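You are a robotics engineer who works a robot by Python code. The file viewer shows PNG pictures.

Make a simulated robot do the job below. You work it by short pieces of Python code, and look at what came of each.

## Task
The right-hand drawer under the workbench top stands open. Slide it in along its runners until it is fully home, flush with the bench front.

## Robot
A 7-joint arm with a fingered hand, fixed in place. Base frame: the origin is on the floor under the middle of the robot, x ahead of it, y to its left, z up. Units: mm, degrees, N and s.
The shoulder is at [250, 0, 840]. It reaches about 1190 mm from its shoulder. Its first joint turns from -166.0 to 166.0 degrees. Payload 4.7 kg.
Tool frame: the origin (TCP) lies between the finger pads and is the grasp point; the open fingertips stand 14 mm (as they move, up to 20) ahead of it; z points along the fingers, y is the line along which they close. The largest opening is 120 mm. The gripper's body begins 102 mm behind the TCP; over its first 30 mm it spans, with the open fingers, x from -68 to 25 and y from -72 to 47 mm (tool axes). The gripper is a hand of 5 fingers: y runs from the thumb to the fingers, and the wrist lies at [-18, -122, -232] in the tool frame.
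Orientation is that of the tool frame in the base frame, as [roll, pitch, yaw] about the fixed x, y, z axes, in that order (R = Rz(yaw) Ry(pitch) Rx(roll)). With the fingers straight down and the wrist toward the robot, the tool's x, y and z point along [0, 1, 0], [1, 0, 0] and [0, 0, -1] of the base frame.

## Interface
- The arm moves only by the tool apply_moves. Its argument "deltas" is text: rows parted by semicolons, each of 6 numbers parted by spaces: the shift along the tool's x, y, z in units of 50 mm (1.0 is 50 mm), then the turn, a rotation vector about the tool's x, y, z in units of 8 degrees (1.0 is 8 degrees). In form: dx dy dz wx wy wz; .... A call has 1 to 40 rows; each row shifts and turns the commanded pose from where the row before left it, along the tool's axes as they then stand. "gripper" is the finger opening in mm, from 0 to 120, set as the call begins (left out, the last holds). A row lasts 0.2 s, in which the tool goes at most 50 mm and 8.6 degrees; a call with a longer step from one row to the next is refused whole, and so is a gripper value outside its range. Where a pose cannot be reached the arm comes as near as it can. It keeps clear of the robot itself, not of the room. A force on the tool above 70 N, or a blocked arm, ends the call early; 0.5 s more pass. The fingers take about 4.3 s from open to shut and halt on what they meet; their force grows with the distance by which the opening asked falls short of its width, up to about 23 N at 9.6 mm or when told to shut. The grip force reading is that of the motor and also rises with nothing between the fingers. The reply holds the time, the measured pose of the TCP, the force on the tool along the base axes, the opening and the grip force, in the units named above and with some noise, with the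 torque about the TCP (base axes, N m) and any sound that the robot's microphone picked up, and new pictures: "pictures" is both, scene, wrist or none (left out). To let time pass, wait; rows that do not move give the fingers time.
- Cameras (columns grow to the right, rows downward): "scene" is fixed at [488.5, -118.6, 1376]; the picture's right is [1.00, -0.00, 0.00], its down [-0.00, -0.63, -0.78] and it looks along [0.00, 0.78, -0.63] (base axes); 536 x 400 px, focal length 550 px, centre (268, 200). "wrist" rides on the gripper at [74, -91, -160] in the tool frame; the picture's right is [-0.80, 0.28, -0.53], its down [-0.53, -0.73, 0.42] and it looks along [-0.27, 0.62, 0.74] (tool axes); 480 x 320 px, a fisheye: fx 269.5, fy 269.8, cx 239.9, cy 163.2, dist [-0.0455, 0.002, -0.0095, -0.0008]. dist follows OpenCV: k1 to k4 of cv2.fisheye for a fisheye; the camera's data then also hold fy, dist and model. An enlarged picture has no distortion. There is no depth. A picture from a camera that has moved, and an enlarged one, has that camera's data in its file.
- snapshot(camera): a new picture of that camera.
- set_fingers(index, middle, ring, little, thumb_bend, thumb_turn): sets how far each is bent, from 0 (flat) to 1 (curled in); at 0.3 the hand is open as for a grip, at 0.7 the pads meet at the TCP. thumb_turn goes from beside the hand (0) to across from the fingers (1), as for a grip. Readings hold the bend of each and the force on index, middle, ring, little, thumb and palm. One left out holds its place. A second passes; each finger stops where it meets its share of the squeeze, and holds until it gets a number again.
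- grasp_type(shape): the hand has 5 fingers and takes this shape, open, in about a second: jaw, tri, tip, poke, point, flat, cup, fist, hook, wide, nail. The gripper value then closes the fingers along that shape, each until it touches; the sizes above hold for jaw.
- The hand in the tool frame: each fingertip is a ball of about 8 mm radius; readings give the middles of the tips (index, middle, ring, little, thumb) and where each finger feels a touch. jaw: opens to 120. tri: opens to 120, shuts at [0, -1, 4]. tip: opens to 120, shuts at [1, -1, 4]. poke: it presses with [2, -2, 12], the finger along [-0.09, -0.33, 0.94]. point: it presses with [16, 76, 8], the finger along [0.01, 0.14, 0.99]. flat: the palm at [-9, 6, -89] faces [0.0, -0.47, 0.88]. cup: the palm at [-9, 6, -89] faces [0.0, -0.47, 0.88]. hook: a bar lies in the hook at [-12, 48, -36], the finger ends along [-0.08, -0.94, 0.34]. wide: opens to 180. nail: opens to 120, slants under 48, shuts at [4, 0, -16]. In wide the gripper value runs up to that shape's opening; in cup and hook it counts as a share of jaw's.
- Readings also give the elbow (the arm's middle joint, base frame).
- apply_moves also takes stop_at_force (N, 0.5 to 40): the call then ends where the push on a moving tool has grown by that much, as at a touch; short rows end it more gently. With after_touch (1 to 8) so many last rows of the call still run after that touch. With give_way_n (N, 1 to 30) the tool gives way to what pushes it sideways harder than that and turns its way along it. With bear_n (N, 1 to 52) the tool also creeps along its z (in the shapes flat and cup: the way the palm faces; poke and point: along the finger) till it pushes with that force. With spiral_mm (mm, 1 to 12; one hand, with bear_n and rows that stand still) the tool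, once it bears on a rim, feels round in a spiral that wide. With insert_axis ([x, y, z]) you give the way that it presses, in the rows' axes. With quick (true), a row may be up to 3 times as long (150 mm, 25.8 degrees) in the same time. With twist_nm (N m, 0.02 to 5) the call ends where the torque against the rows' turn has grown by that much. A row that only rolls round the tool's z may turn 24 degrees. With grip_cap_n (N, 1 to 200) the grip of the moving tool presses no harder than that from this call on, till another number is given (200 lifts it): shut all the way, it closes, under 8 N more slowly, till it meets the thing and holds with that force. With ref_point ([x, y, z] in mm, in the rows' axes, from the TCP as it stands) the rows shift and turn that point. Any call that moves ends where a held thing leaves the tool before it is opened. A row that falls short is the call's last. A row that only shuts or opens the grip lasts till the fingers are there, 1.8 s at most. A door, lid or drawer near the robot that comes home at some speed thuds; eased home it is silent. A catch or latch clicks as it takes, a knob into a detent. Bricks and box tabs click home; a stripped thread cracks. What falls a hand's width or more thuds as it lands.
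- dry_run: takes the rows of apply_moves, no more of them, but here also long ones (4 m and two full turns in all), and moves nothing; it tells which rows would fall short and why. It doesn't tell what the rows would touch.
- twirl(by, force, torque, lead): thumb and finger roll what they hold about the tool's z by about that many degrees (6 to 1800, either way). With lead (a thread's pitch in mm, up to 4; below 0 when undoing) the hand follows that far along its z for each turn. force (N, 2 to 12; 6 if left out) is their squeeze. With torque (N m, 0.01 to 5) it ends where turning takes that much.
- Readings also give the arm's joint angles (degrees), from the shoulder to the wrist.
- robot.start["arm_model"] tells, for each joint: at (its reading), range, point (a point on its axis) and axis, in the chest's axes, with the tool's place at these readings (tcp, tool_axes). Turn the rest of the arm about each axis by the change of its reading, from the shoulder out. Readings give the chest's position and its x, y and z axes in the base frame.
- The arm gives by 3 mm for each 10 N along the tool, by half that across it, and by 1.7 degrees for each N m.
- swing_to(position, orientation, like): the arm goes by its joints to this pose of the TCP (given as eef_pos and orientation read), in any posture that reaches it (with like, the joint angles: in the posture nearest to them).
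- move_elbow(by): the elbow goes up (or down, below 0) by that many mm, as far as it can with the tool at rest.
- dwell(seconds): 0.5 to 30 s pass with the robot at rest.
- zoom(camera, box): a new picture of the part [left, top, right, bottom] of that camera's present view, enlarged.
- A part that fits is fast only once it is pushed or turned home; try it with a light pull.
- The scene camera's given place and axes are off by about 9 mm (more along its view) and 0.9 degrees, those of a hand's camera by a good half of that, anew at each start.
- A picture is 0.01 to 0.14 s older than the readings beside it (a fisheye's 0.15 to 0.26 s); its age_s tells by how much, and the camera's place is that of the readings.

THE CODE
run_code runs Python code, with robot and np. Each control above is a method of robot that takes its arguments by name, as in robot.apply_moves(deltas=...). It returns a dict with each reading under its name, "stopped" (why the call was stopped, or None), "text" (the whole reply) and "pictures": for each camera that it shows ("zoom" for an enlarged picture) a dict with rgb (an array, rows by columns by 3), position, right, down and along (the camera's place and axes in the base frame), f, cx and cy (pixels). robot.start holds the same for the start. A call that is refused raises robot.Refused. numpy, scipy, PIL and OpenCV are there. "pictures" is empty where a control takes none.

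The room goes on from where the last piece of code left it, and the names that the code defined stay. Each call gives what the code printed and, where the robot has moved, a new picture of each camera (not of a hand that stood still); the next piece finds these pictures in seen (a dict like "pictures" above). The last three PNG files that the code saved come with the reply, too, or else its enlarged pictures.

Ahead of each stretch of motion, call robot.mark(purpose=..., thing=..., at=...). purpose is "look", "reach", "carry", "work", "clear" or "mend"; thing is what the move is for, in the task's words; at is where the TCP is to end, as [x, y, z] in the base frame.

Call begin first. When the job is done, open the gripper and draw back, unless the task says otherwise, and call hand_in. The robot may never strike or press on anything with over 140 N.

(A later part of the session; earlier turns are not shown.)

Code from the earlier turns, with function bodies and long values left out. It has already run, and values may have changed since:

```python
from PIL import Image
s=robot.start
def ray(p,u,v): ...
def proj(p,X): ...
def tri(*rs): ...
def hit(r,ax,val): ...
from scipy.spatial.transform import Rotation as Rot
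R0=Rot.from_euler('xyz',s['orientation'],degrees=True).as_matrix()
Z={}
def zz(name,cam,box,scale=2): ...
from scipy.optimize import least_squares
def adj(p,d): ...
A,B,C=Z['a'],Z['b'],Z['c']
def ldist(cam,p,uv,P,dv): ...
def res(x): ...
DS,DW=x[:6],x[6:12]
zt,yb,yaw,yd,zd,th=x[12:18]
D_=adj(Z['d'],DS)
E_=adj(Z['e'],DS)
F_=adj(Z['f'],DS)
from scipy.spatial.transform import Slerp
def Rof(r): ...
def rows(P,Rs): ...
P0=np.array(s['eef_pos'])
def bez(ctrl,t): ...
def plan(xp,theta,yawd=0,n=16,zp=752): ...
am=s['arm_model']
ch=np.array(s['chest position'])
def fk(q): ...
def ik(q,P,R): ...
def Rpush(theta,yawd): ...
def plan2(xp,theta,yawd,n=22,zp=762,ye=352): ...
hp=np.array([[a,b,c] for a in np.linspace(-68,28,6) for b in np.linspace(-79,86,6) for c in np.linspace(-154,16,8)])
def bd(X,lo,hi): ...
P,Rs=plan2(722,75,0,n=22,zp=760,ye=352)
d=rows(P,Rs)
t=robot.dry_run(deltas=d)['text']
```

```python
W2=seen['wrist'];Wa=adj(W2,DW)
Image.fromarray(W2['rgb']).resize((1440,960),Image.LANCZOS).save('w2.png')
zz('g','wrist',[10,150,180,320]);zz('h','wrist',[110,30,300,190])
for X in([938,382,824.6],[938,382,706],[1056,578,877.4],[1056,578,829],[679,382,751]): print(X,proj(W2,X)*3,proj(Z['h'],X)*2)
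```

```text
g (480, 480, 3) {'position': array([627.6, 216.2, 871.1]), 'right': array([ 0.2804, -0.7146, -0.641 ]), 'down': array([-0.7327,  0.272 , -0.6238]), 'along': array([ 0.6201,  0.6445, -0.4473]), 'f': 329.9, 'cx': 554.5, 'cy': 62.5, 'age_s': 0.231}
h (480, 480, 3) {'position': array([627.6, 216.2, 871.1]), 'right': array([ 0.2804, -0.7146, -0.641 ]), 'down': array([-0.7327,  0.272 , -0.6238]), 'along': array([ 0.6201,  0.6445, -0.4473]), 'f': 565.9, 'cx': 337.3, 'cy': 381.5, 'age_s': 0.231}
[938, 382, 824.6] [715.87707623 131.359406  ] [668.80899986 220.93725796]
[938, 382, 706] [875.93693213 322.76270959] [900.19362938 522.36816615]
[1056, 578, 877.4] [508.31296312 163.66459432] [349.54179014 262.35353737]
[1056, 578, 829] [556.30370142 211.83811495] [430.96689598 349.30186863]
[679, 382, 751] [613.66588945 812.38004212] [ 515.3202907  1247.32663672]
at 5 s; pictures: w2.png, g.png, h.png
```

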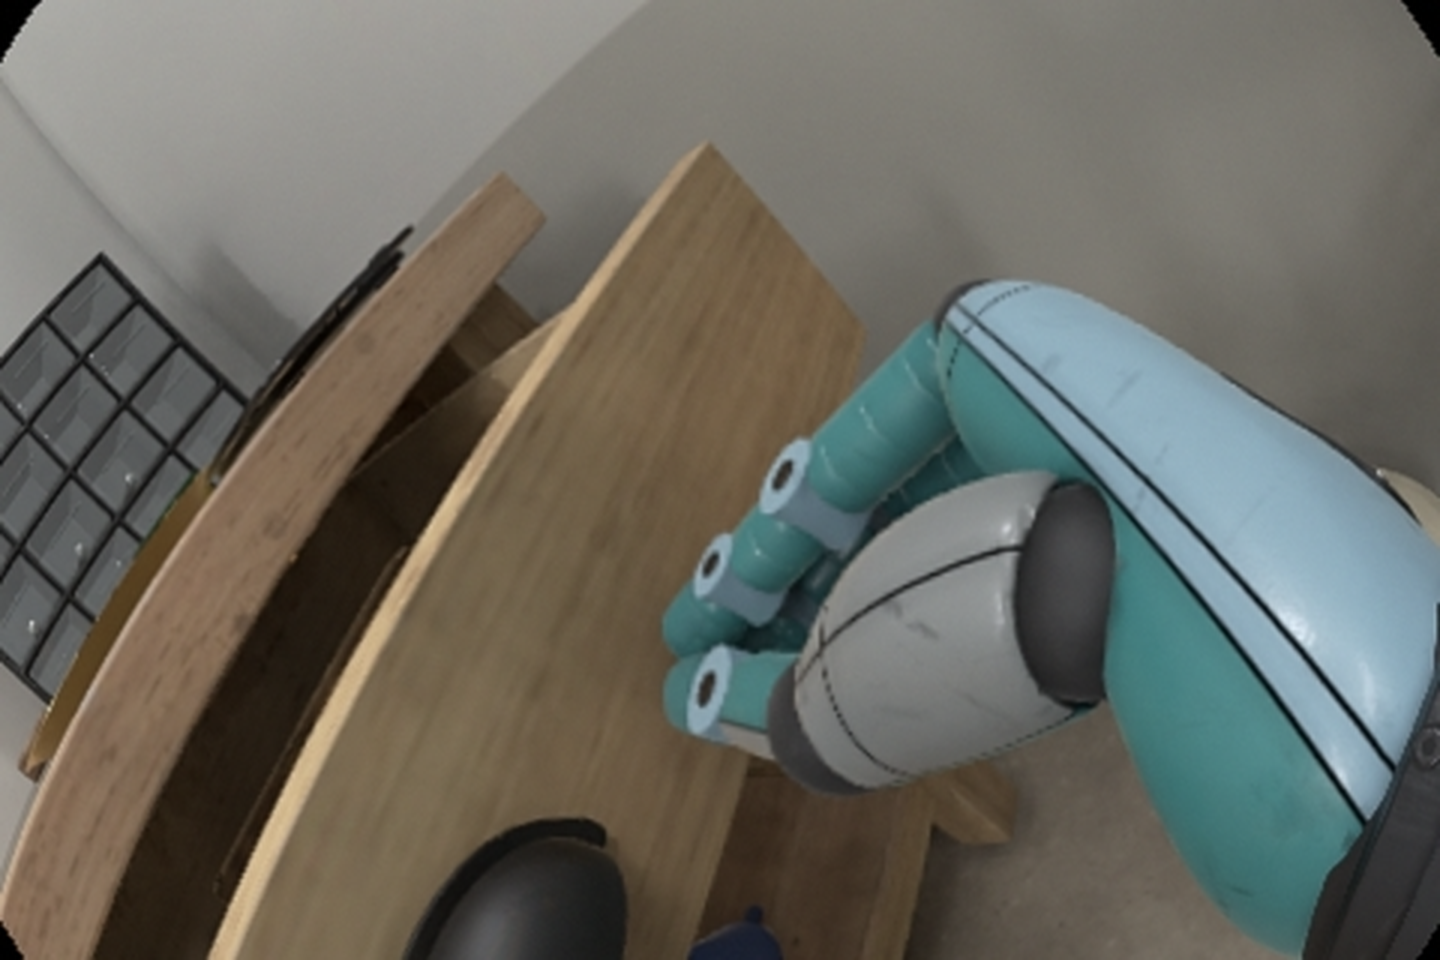

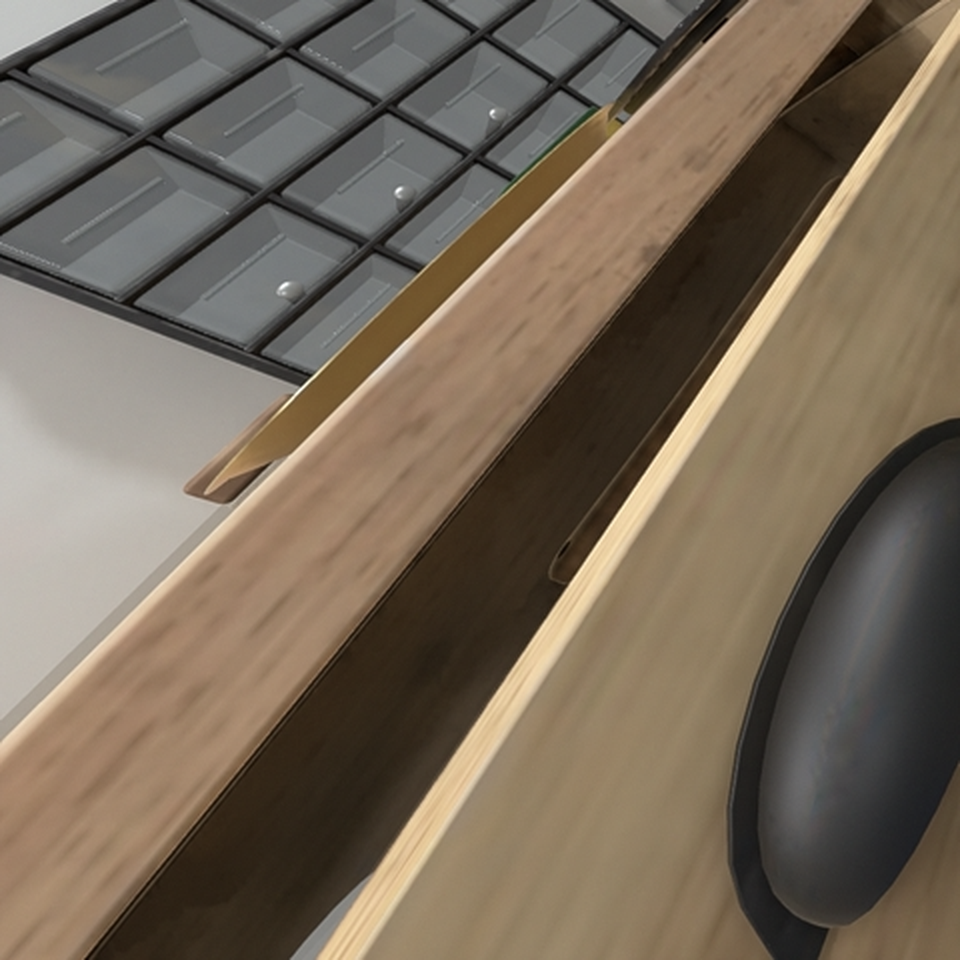

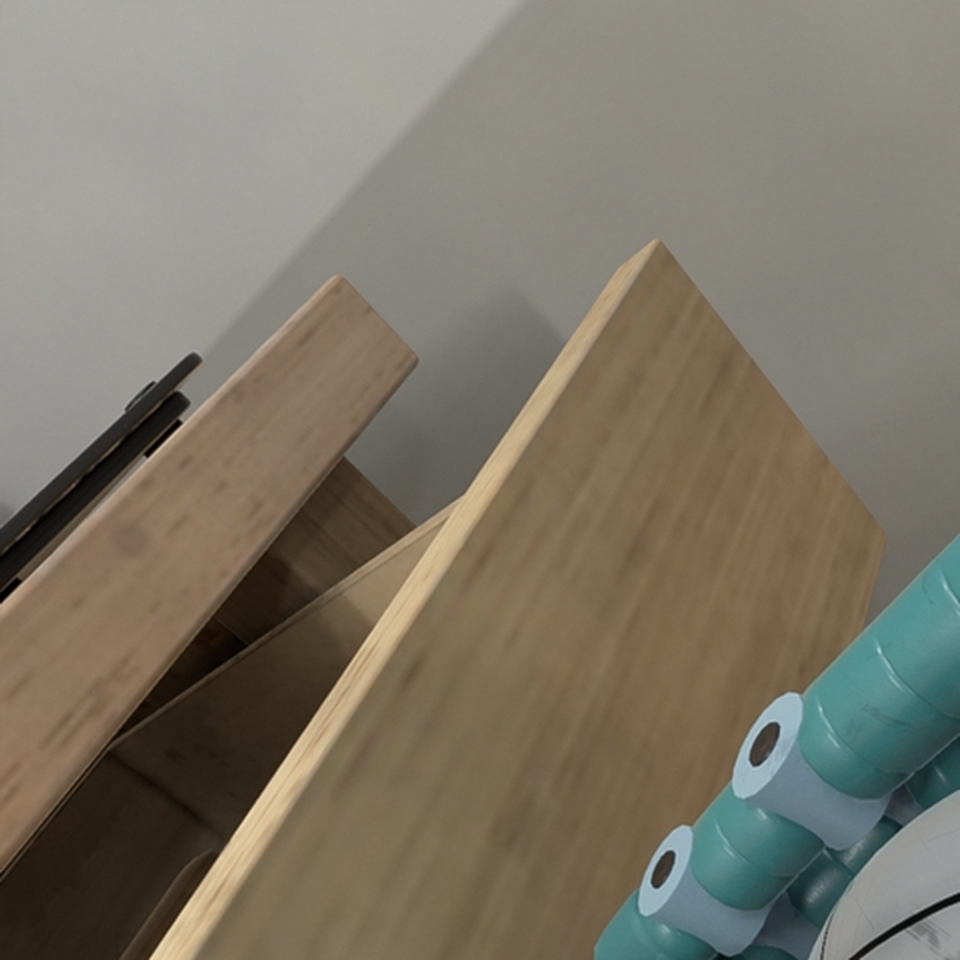

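```python
R1=Rs[-1]; Pc=P[-1].copy()
def line(steps,dirv=(0,1,0)):
    Q=[np.zeros(3)]
    for k in steps: Q.append(Q[-1]+k*np.array(dirv,float))
    return rows(Q,[R1]*len(Q))
st=[4,5,5,5,6,8,10]+[11]*14+[9,7,5]
print(sum(st))
robot.mark(purpose='work',thing='right-hand drawer',at=[722,595,760])
r=robot.apply_moves(deltas=line(st))
Pc[1]+=sum(st)
print(Pc,r['text'])
```

```text
218
[722. 570. 760.] time_s: 10.2
eef_pos: [721.1, 568.2, 756.8]
orientation: [-179.3, -75.0, 89.3]
force: [1.1, -3.5, -0.5]
moment: [0.02, -0.02, -0.05]
grip_width: 0.0
gripper_force: 3.0
shape: jaw
bend: [0.7, 0.71, 0.71, 0.71, 0.71, 1.0]
finger forces: [6.7, 0.0, 0.1, 0.1, 0.1, 0.1]
fingertips: [[8.0, 5.0, 4.5], [-13.6, 3.2, 4.8], [-32.8, 4.8, -0.8], [-51.0, 7.1, -13.3], [-1.1, -8.5, 3.3]]
touch: [[9.7, 3.9, 11.2], -, -, -, -]
joint angles: [-44.3, -12.2, 82.3, 73.0, -11.4, -41.6, 88.0]
elbow: [389.3, 132.2, 1121.8]
joints allow a turn about the tool's z of: [50.0, -310.0]
chest position: [251.2, 0.7, 840.7]
chest axes: [[1.0, 0.0, -0.0001], [0.0, 1.0, 0.0], [0.0001, 0.0, 1.0]]
at 10 s; pictures: scene, wrist
```

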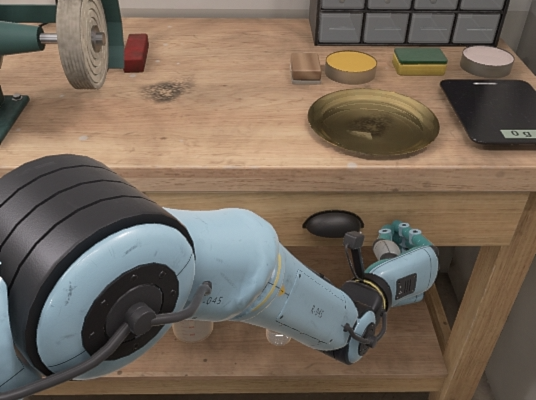

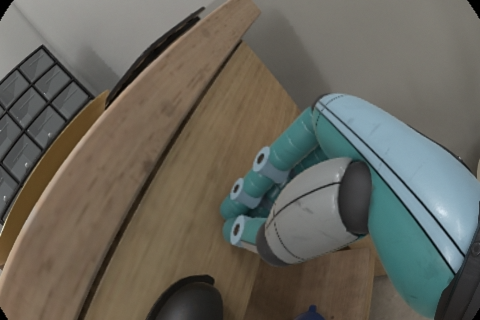

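```python
r=robot.apply_moves(deltas=line([4,4,4]+[3]*14),stop_at_force=14)
print(r['text'])
```

```text
time_s: 13.9
eef_pos: [721.5, 617.5, 761.4]
orientation: [-179.4, -75.3, 89.2]
force: [0.2, -12.6, 0.4]
moment: [0.12, -0.03, -0.09]
grip_width: 0.0
gripper_force: 3.0
shape: jaw
bend: [0.71, 0.71, 0.71, 0.71, 0.7, 1.0]
finger forces: [15.5, 0.1, 0.0, 0.1, 0.0, 0.0]
fingertips: [[6.6, 2.1, 3.6], [-13.6, 3.2, 4.8], [-32.8, 4.8, -0.8], [-51.0, 7.1, -13.3], [-1.1, -8.5, 3.3]]
touch: [[10.2, 2.8, 11.7], -, -, -, -]
joint angles: [-48.2, -7.4, 81.3, 66.5, -5.9, -38.7, 84.9]
elbow: [391.9, 161.0, 1107.3]
joints allow a turn about the tool's z of: [40.0, -310.0]
chest position: [251.2, 0.3, 840.7]
chest axes: [[1.0, -0.001, -0.0001], [0.001, 1.0, 0.0002], [0.0001, -0.0002, 1.0]]
heard: click
at 14 s; pictures: scene, wrist
```

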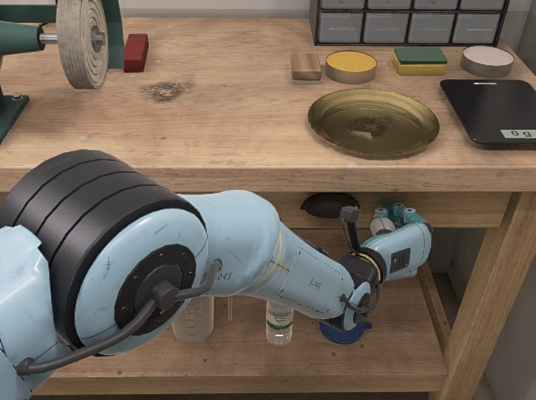

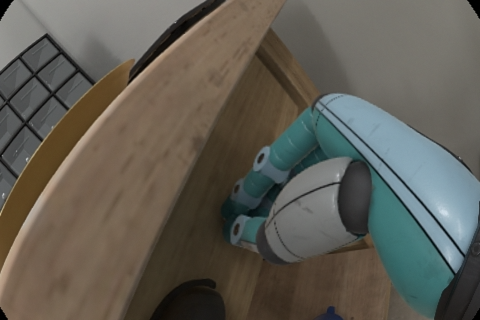

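```python
print(r['stopped'])
zz('i','scene',[446,175,536,242]);zz('j','scene',[250,175,340,242]);zz('k','wrist',[230,10,340,120])
for n,xx in(('i',900),('j',560)):
    for yy in (620,625,630.7): print(n,yy,proj(adj(Z[n],DS),[xx,yy,706.3 if 0 else 706.5-(xx-312)*1.2/320])*2)
print(proj(adj(Z['i'],DS),[938,630.7,704.2])*2)
```

```text
None
i (400, 536, 3) {'position': array([ 488.5, -118.6, 1376. ]), 'right': array([ 1.   , -0.003,  0.   ]), 'down': array([-0.0019, -0.6319, -0.775 ]), 'along': array([ 0.0024,  0.775 , -0.6319]), 'f': 3272.6, 'cx': -1060.1, 'cy': 149.4, 'age_s': 0.041}
j (400, 536, 3) {'position': array([ 488.5, -118.6, 1376. ]), 'right': array([ 1.   , -0.003,  0.   ]), 'down': array([-0.0019, -0.6319, -0.775 ]), 'along': array([ 0.0024,  0.775 , -0.6319]), 'f': 3272.6, 'cx': 107.2, 'cy': 149.4, 'age_s': 0.041}
k (480, 480, 3) {'position': array([630.8, 481.6, 871.9]), 'right': array([ 0.276 , -0.7138, -0.6437]), 'down': array([-0.7338,  0.2762, -0.6208]), 'along': array([ 0.6208,  0.6436, -0.4475]), 'f': 897.8, 'cx': 54.1, 'cy': 625.1, 'age_s': 0.211}
i 620 [400.87724266 675.62245832]
i 625 [390.36011194 653.41790282]
i 630.7 [378.47000688 628.31462089]
j 620 [496.1463715  675.73435528]
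j 625 [494.32718556 653.30702599]
j 630.7 [492.27068274 627.95400138]
[624.04343056 628.12356581]
at 14 s; pictures: i.png, j.png, k.png
```

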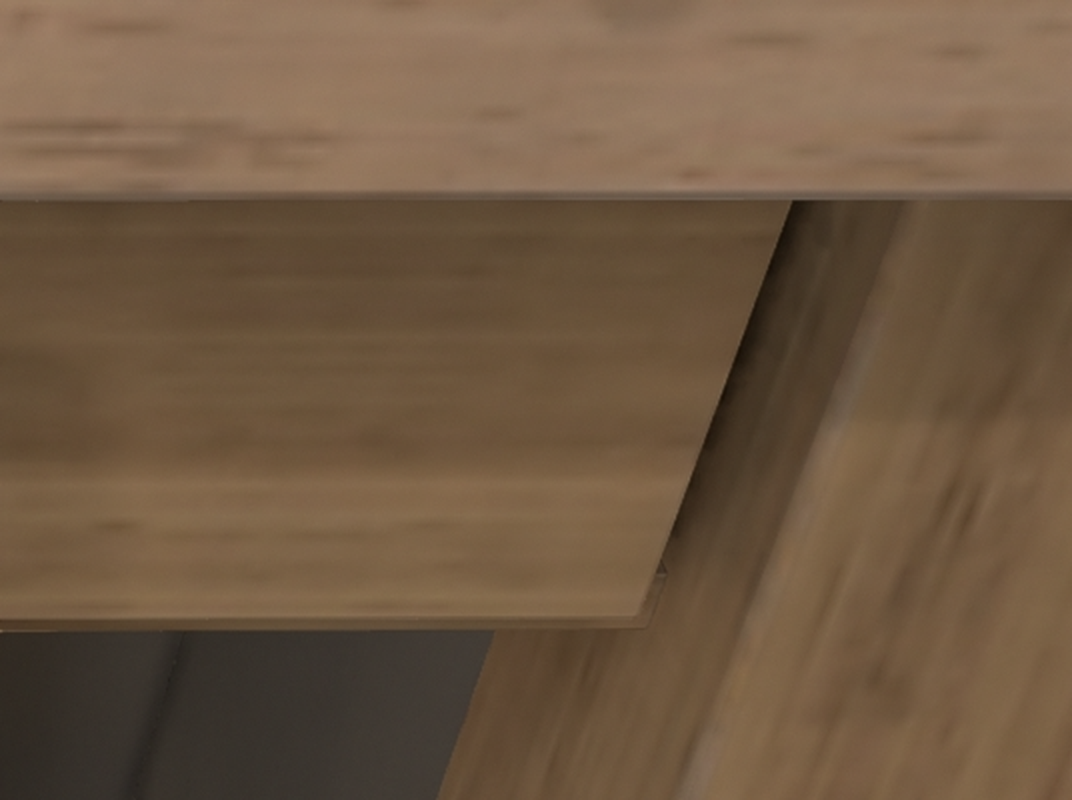

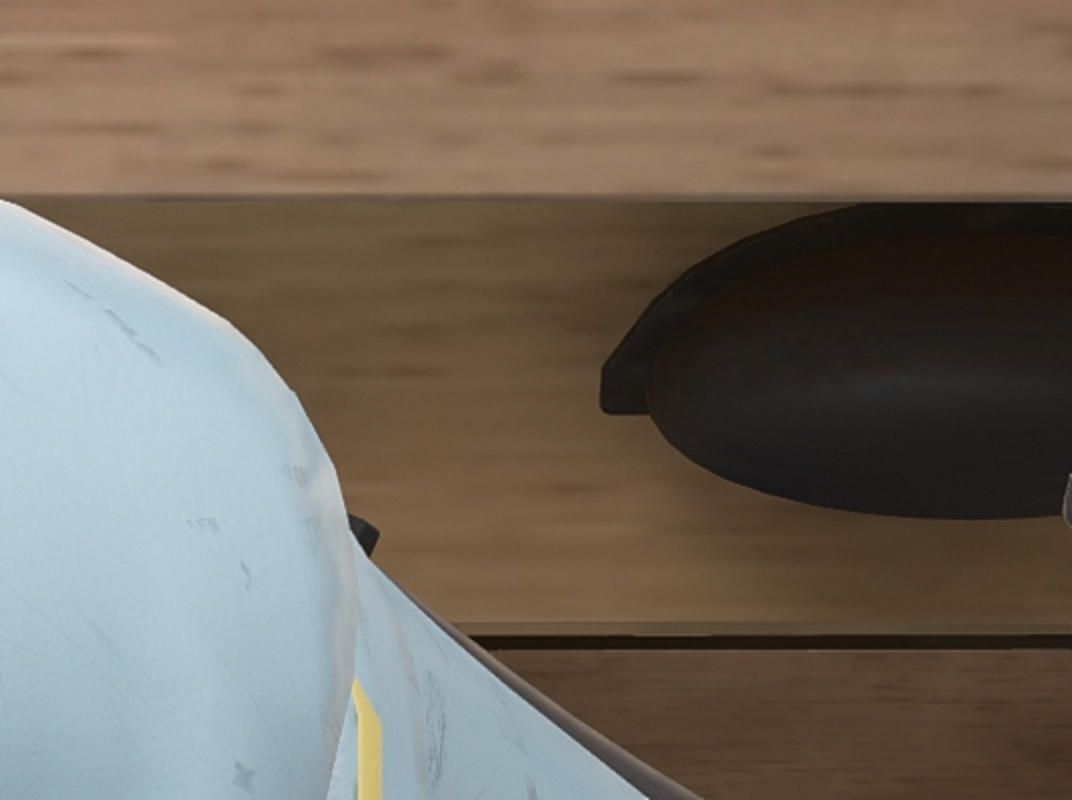

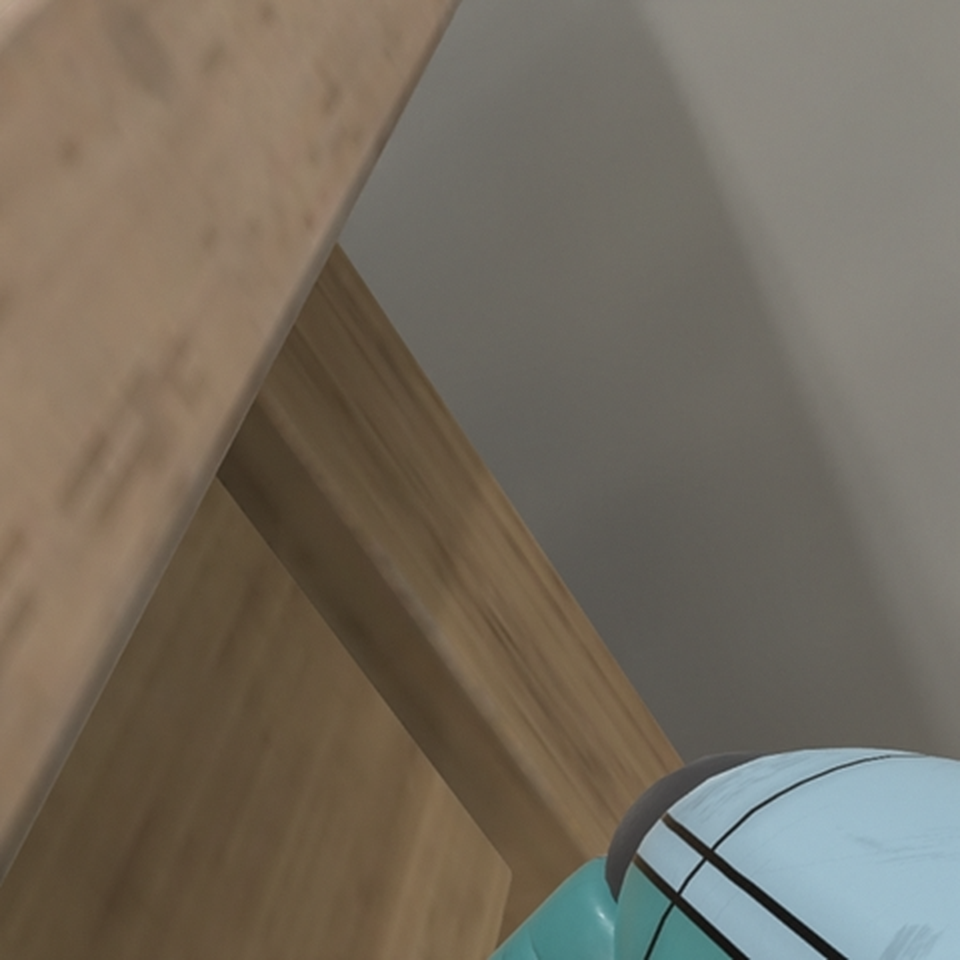

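```python
st=[5,8,11,13]+[14]*8+[12,9,6,4]
robot.mark(purpose='clear',thing='right-hand drawer',at=[722,624-sum(st),760])
r=robot.apply_moves(deltas=line(st,(0,-1,0)),gripper=120)
print(r['text'])
zz('l','scene',[110,180,200,247]);zz('m','scene',[446,175,536,242])
```

```text
time_s: 17.5
eef_pos: [720.7, 443.7, 759.5]
orientation: [-179.4, -75.0, 89.4]
force: [-1.1, 0.0, 0.2]
moment: [0.01, 0.01, 0.0]
grip_width: 114.5
gripper_force: 0.1
shape: jaw
bend: [0.32, 0.3, 0.3, 0.3, 0.31, 0.97]
finger forces: [0.1, 0.0, 0.0, 0.0, 0.1, 0.0]
fingertips: [[7.4, 63.9, 5.4], [-12.9, 67.7, 4.6], [-32.9, 69.0, -0.5], [-50.9, 66.4, -22.8], [-0.1, -69.0, 2.5]]
joint angles: [-31.7, -22.9, 84.5, 85.7, -27.4, -47.9, 95.6]
elbow: [371.0, 73.0, 1143.0]
joints allow a turn about the tool's z of: [50.0, -310.0]
chest position: [251.2, 0.8, 840.7]
chest axes: [[1.0, 0.0, -0.0001], [0.0, 1.0, -0.0001], [0.0001, 0.0001, 1.0]]
l (400, 536, 3) {'position': array([ 488.5, -118.6, 1376. ]), 'right': array([ 1.   , -0.003,  0.   ]), 'down': array([-0.0019, -0.6319, -0.775 ]), 'along': array([ 0.0024,  0.775 , -0.6319]), 'f': 3272.6, 'cx': 941.0, 'cy': 119.6, 'age_s': 0.029}
m (400, 536, 3) {'position': array([ 488.5, -118.6, 1376. ]), 'right': array([ 1.   , -0.003,  0.   ]), 'down': array([-0.0019, -0.6319, -0.775 ]), 'along': array([ 0.0024,  0.775 , -0.6319]), 'f': 3272.6, 'cx': -1060.1, 'cy': 149.4, 'age_s': 0.029}
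at 17 s; pictures: scene, wrist, l.png, m.png
```

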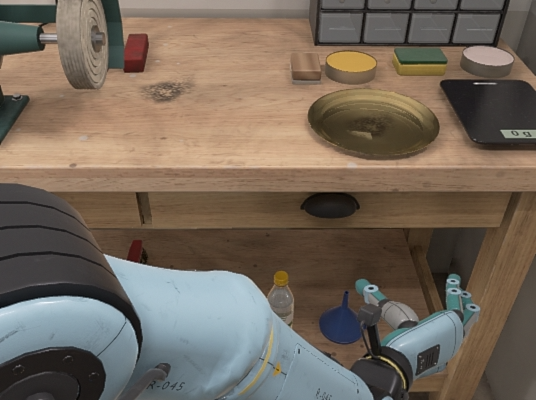

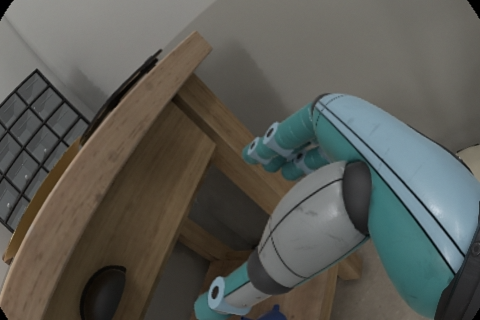

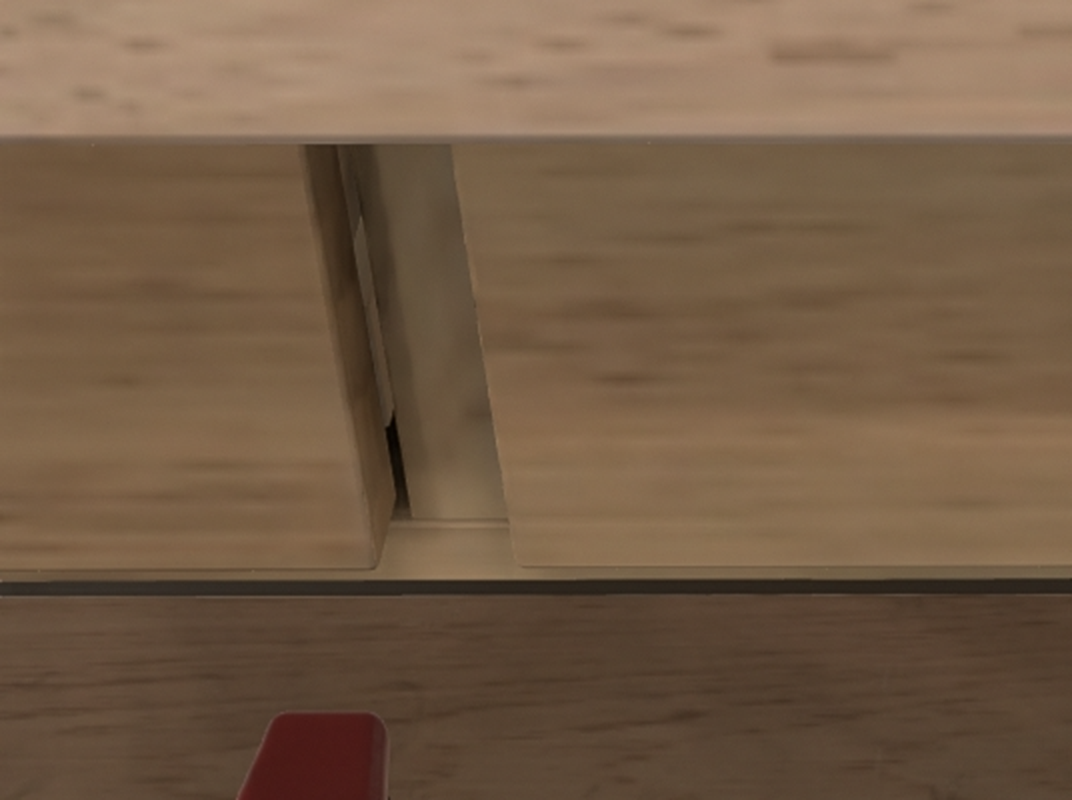

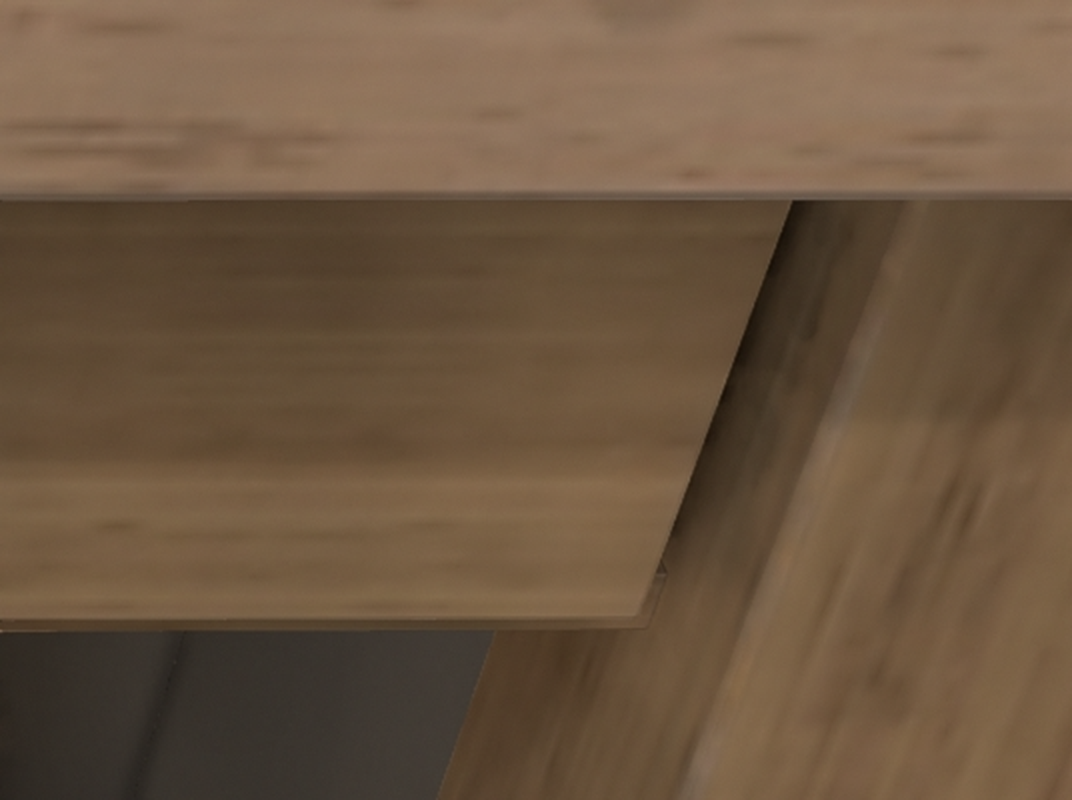

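Request:
hand_in()

```text
Handed in.
```

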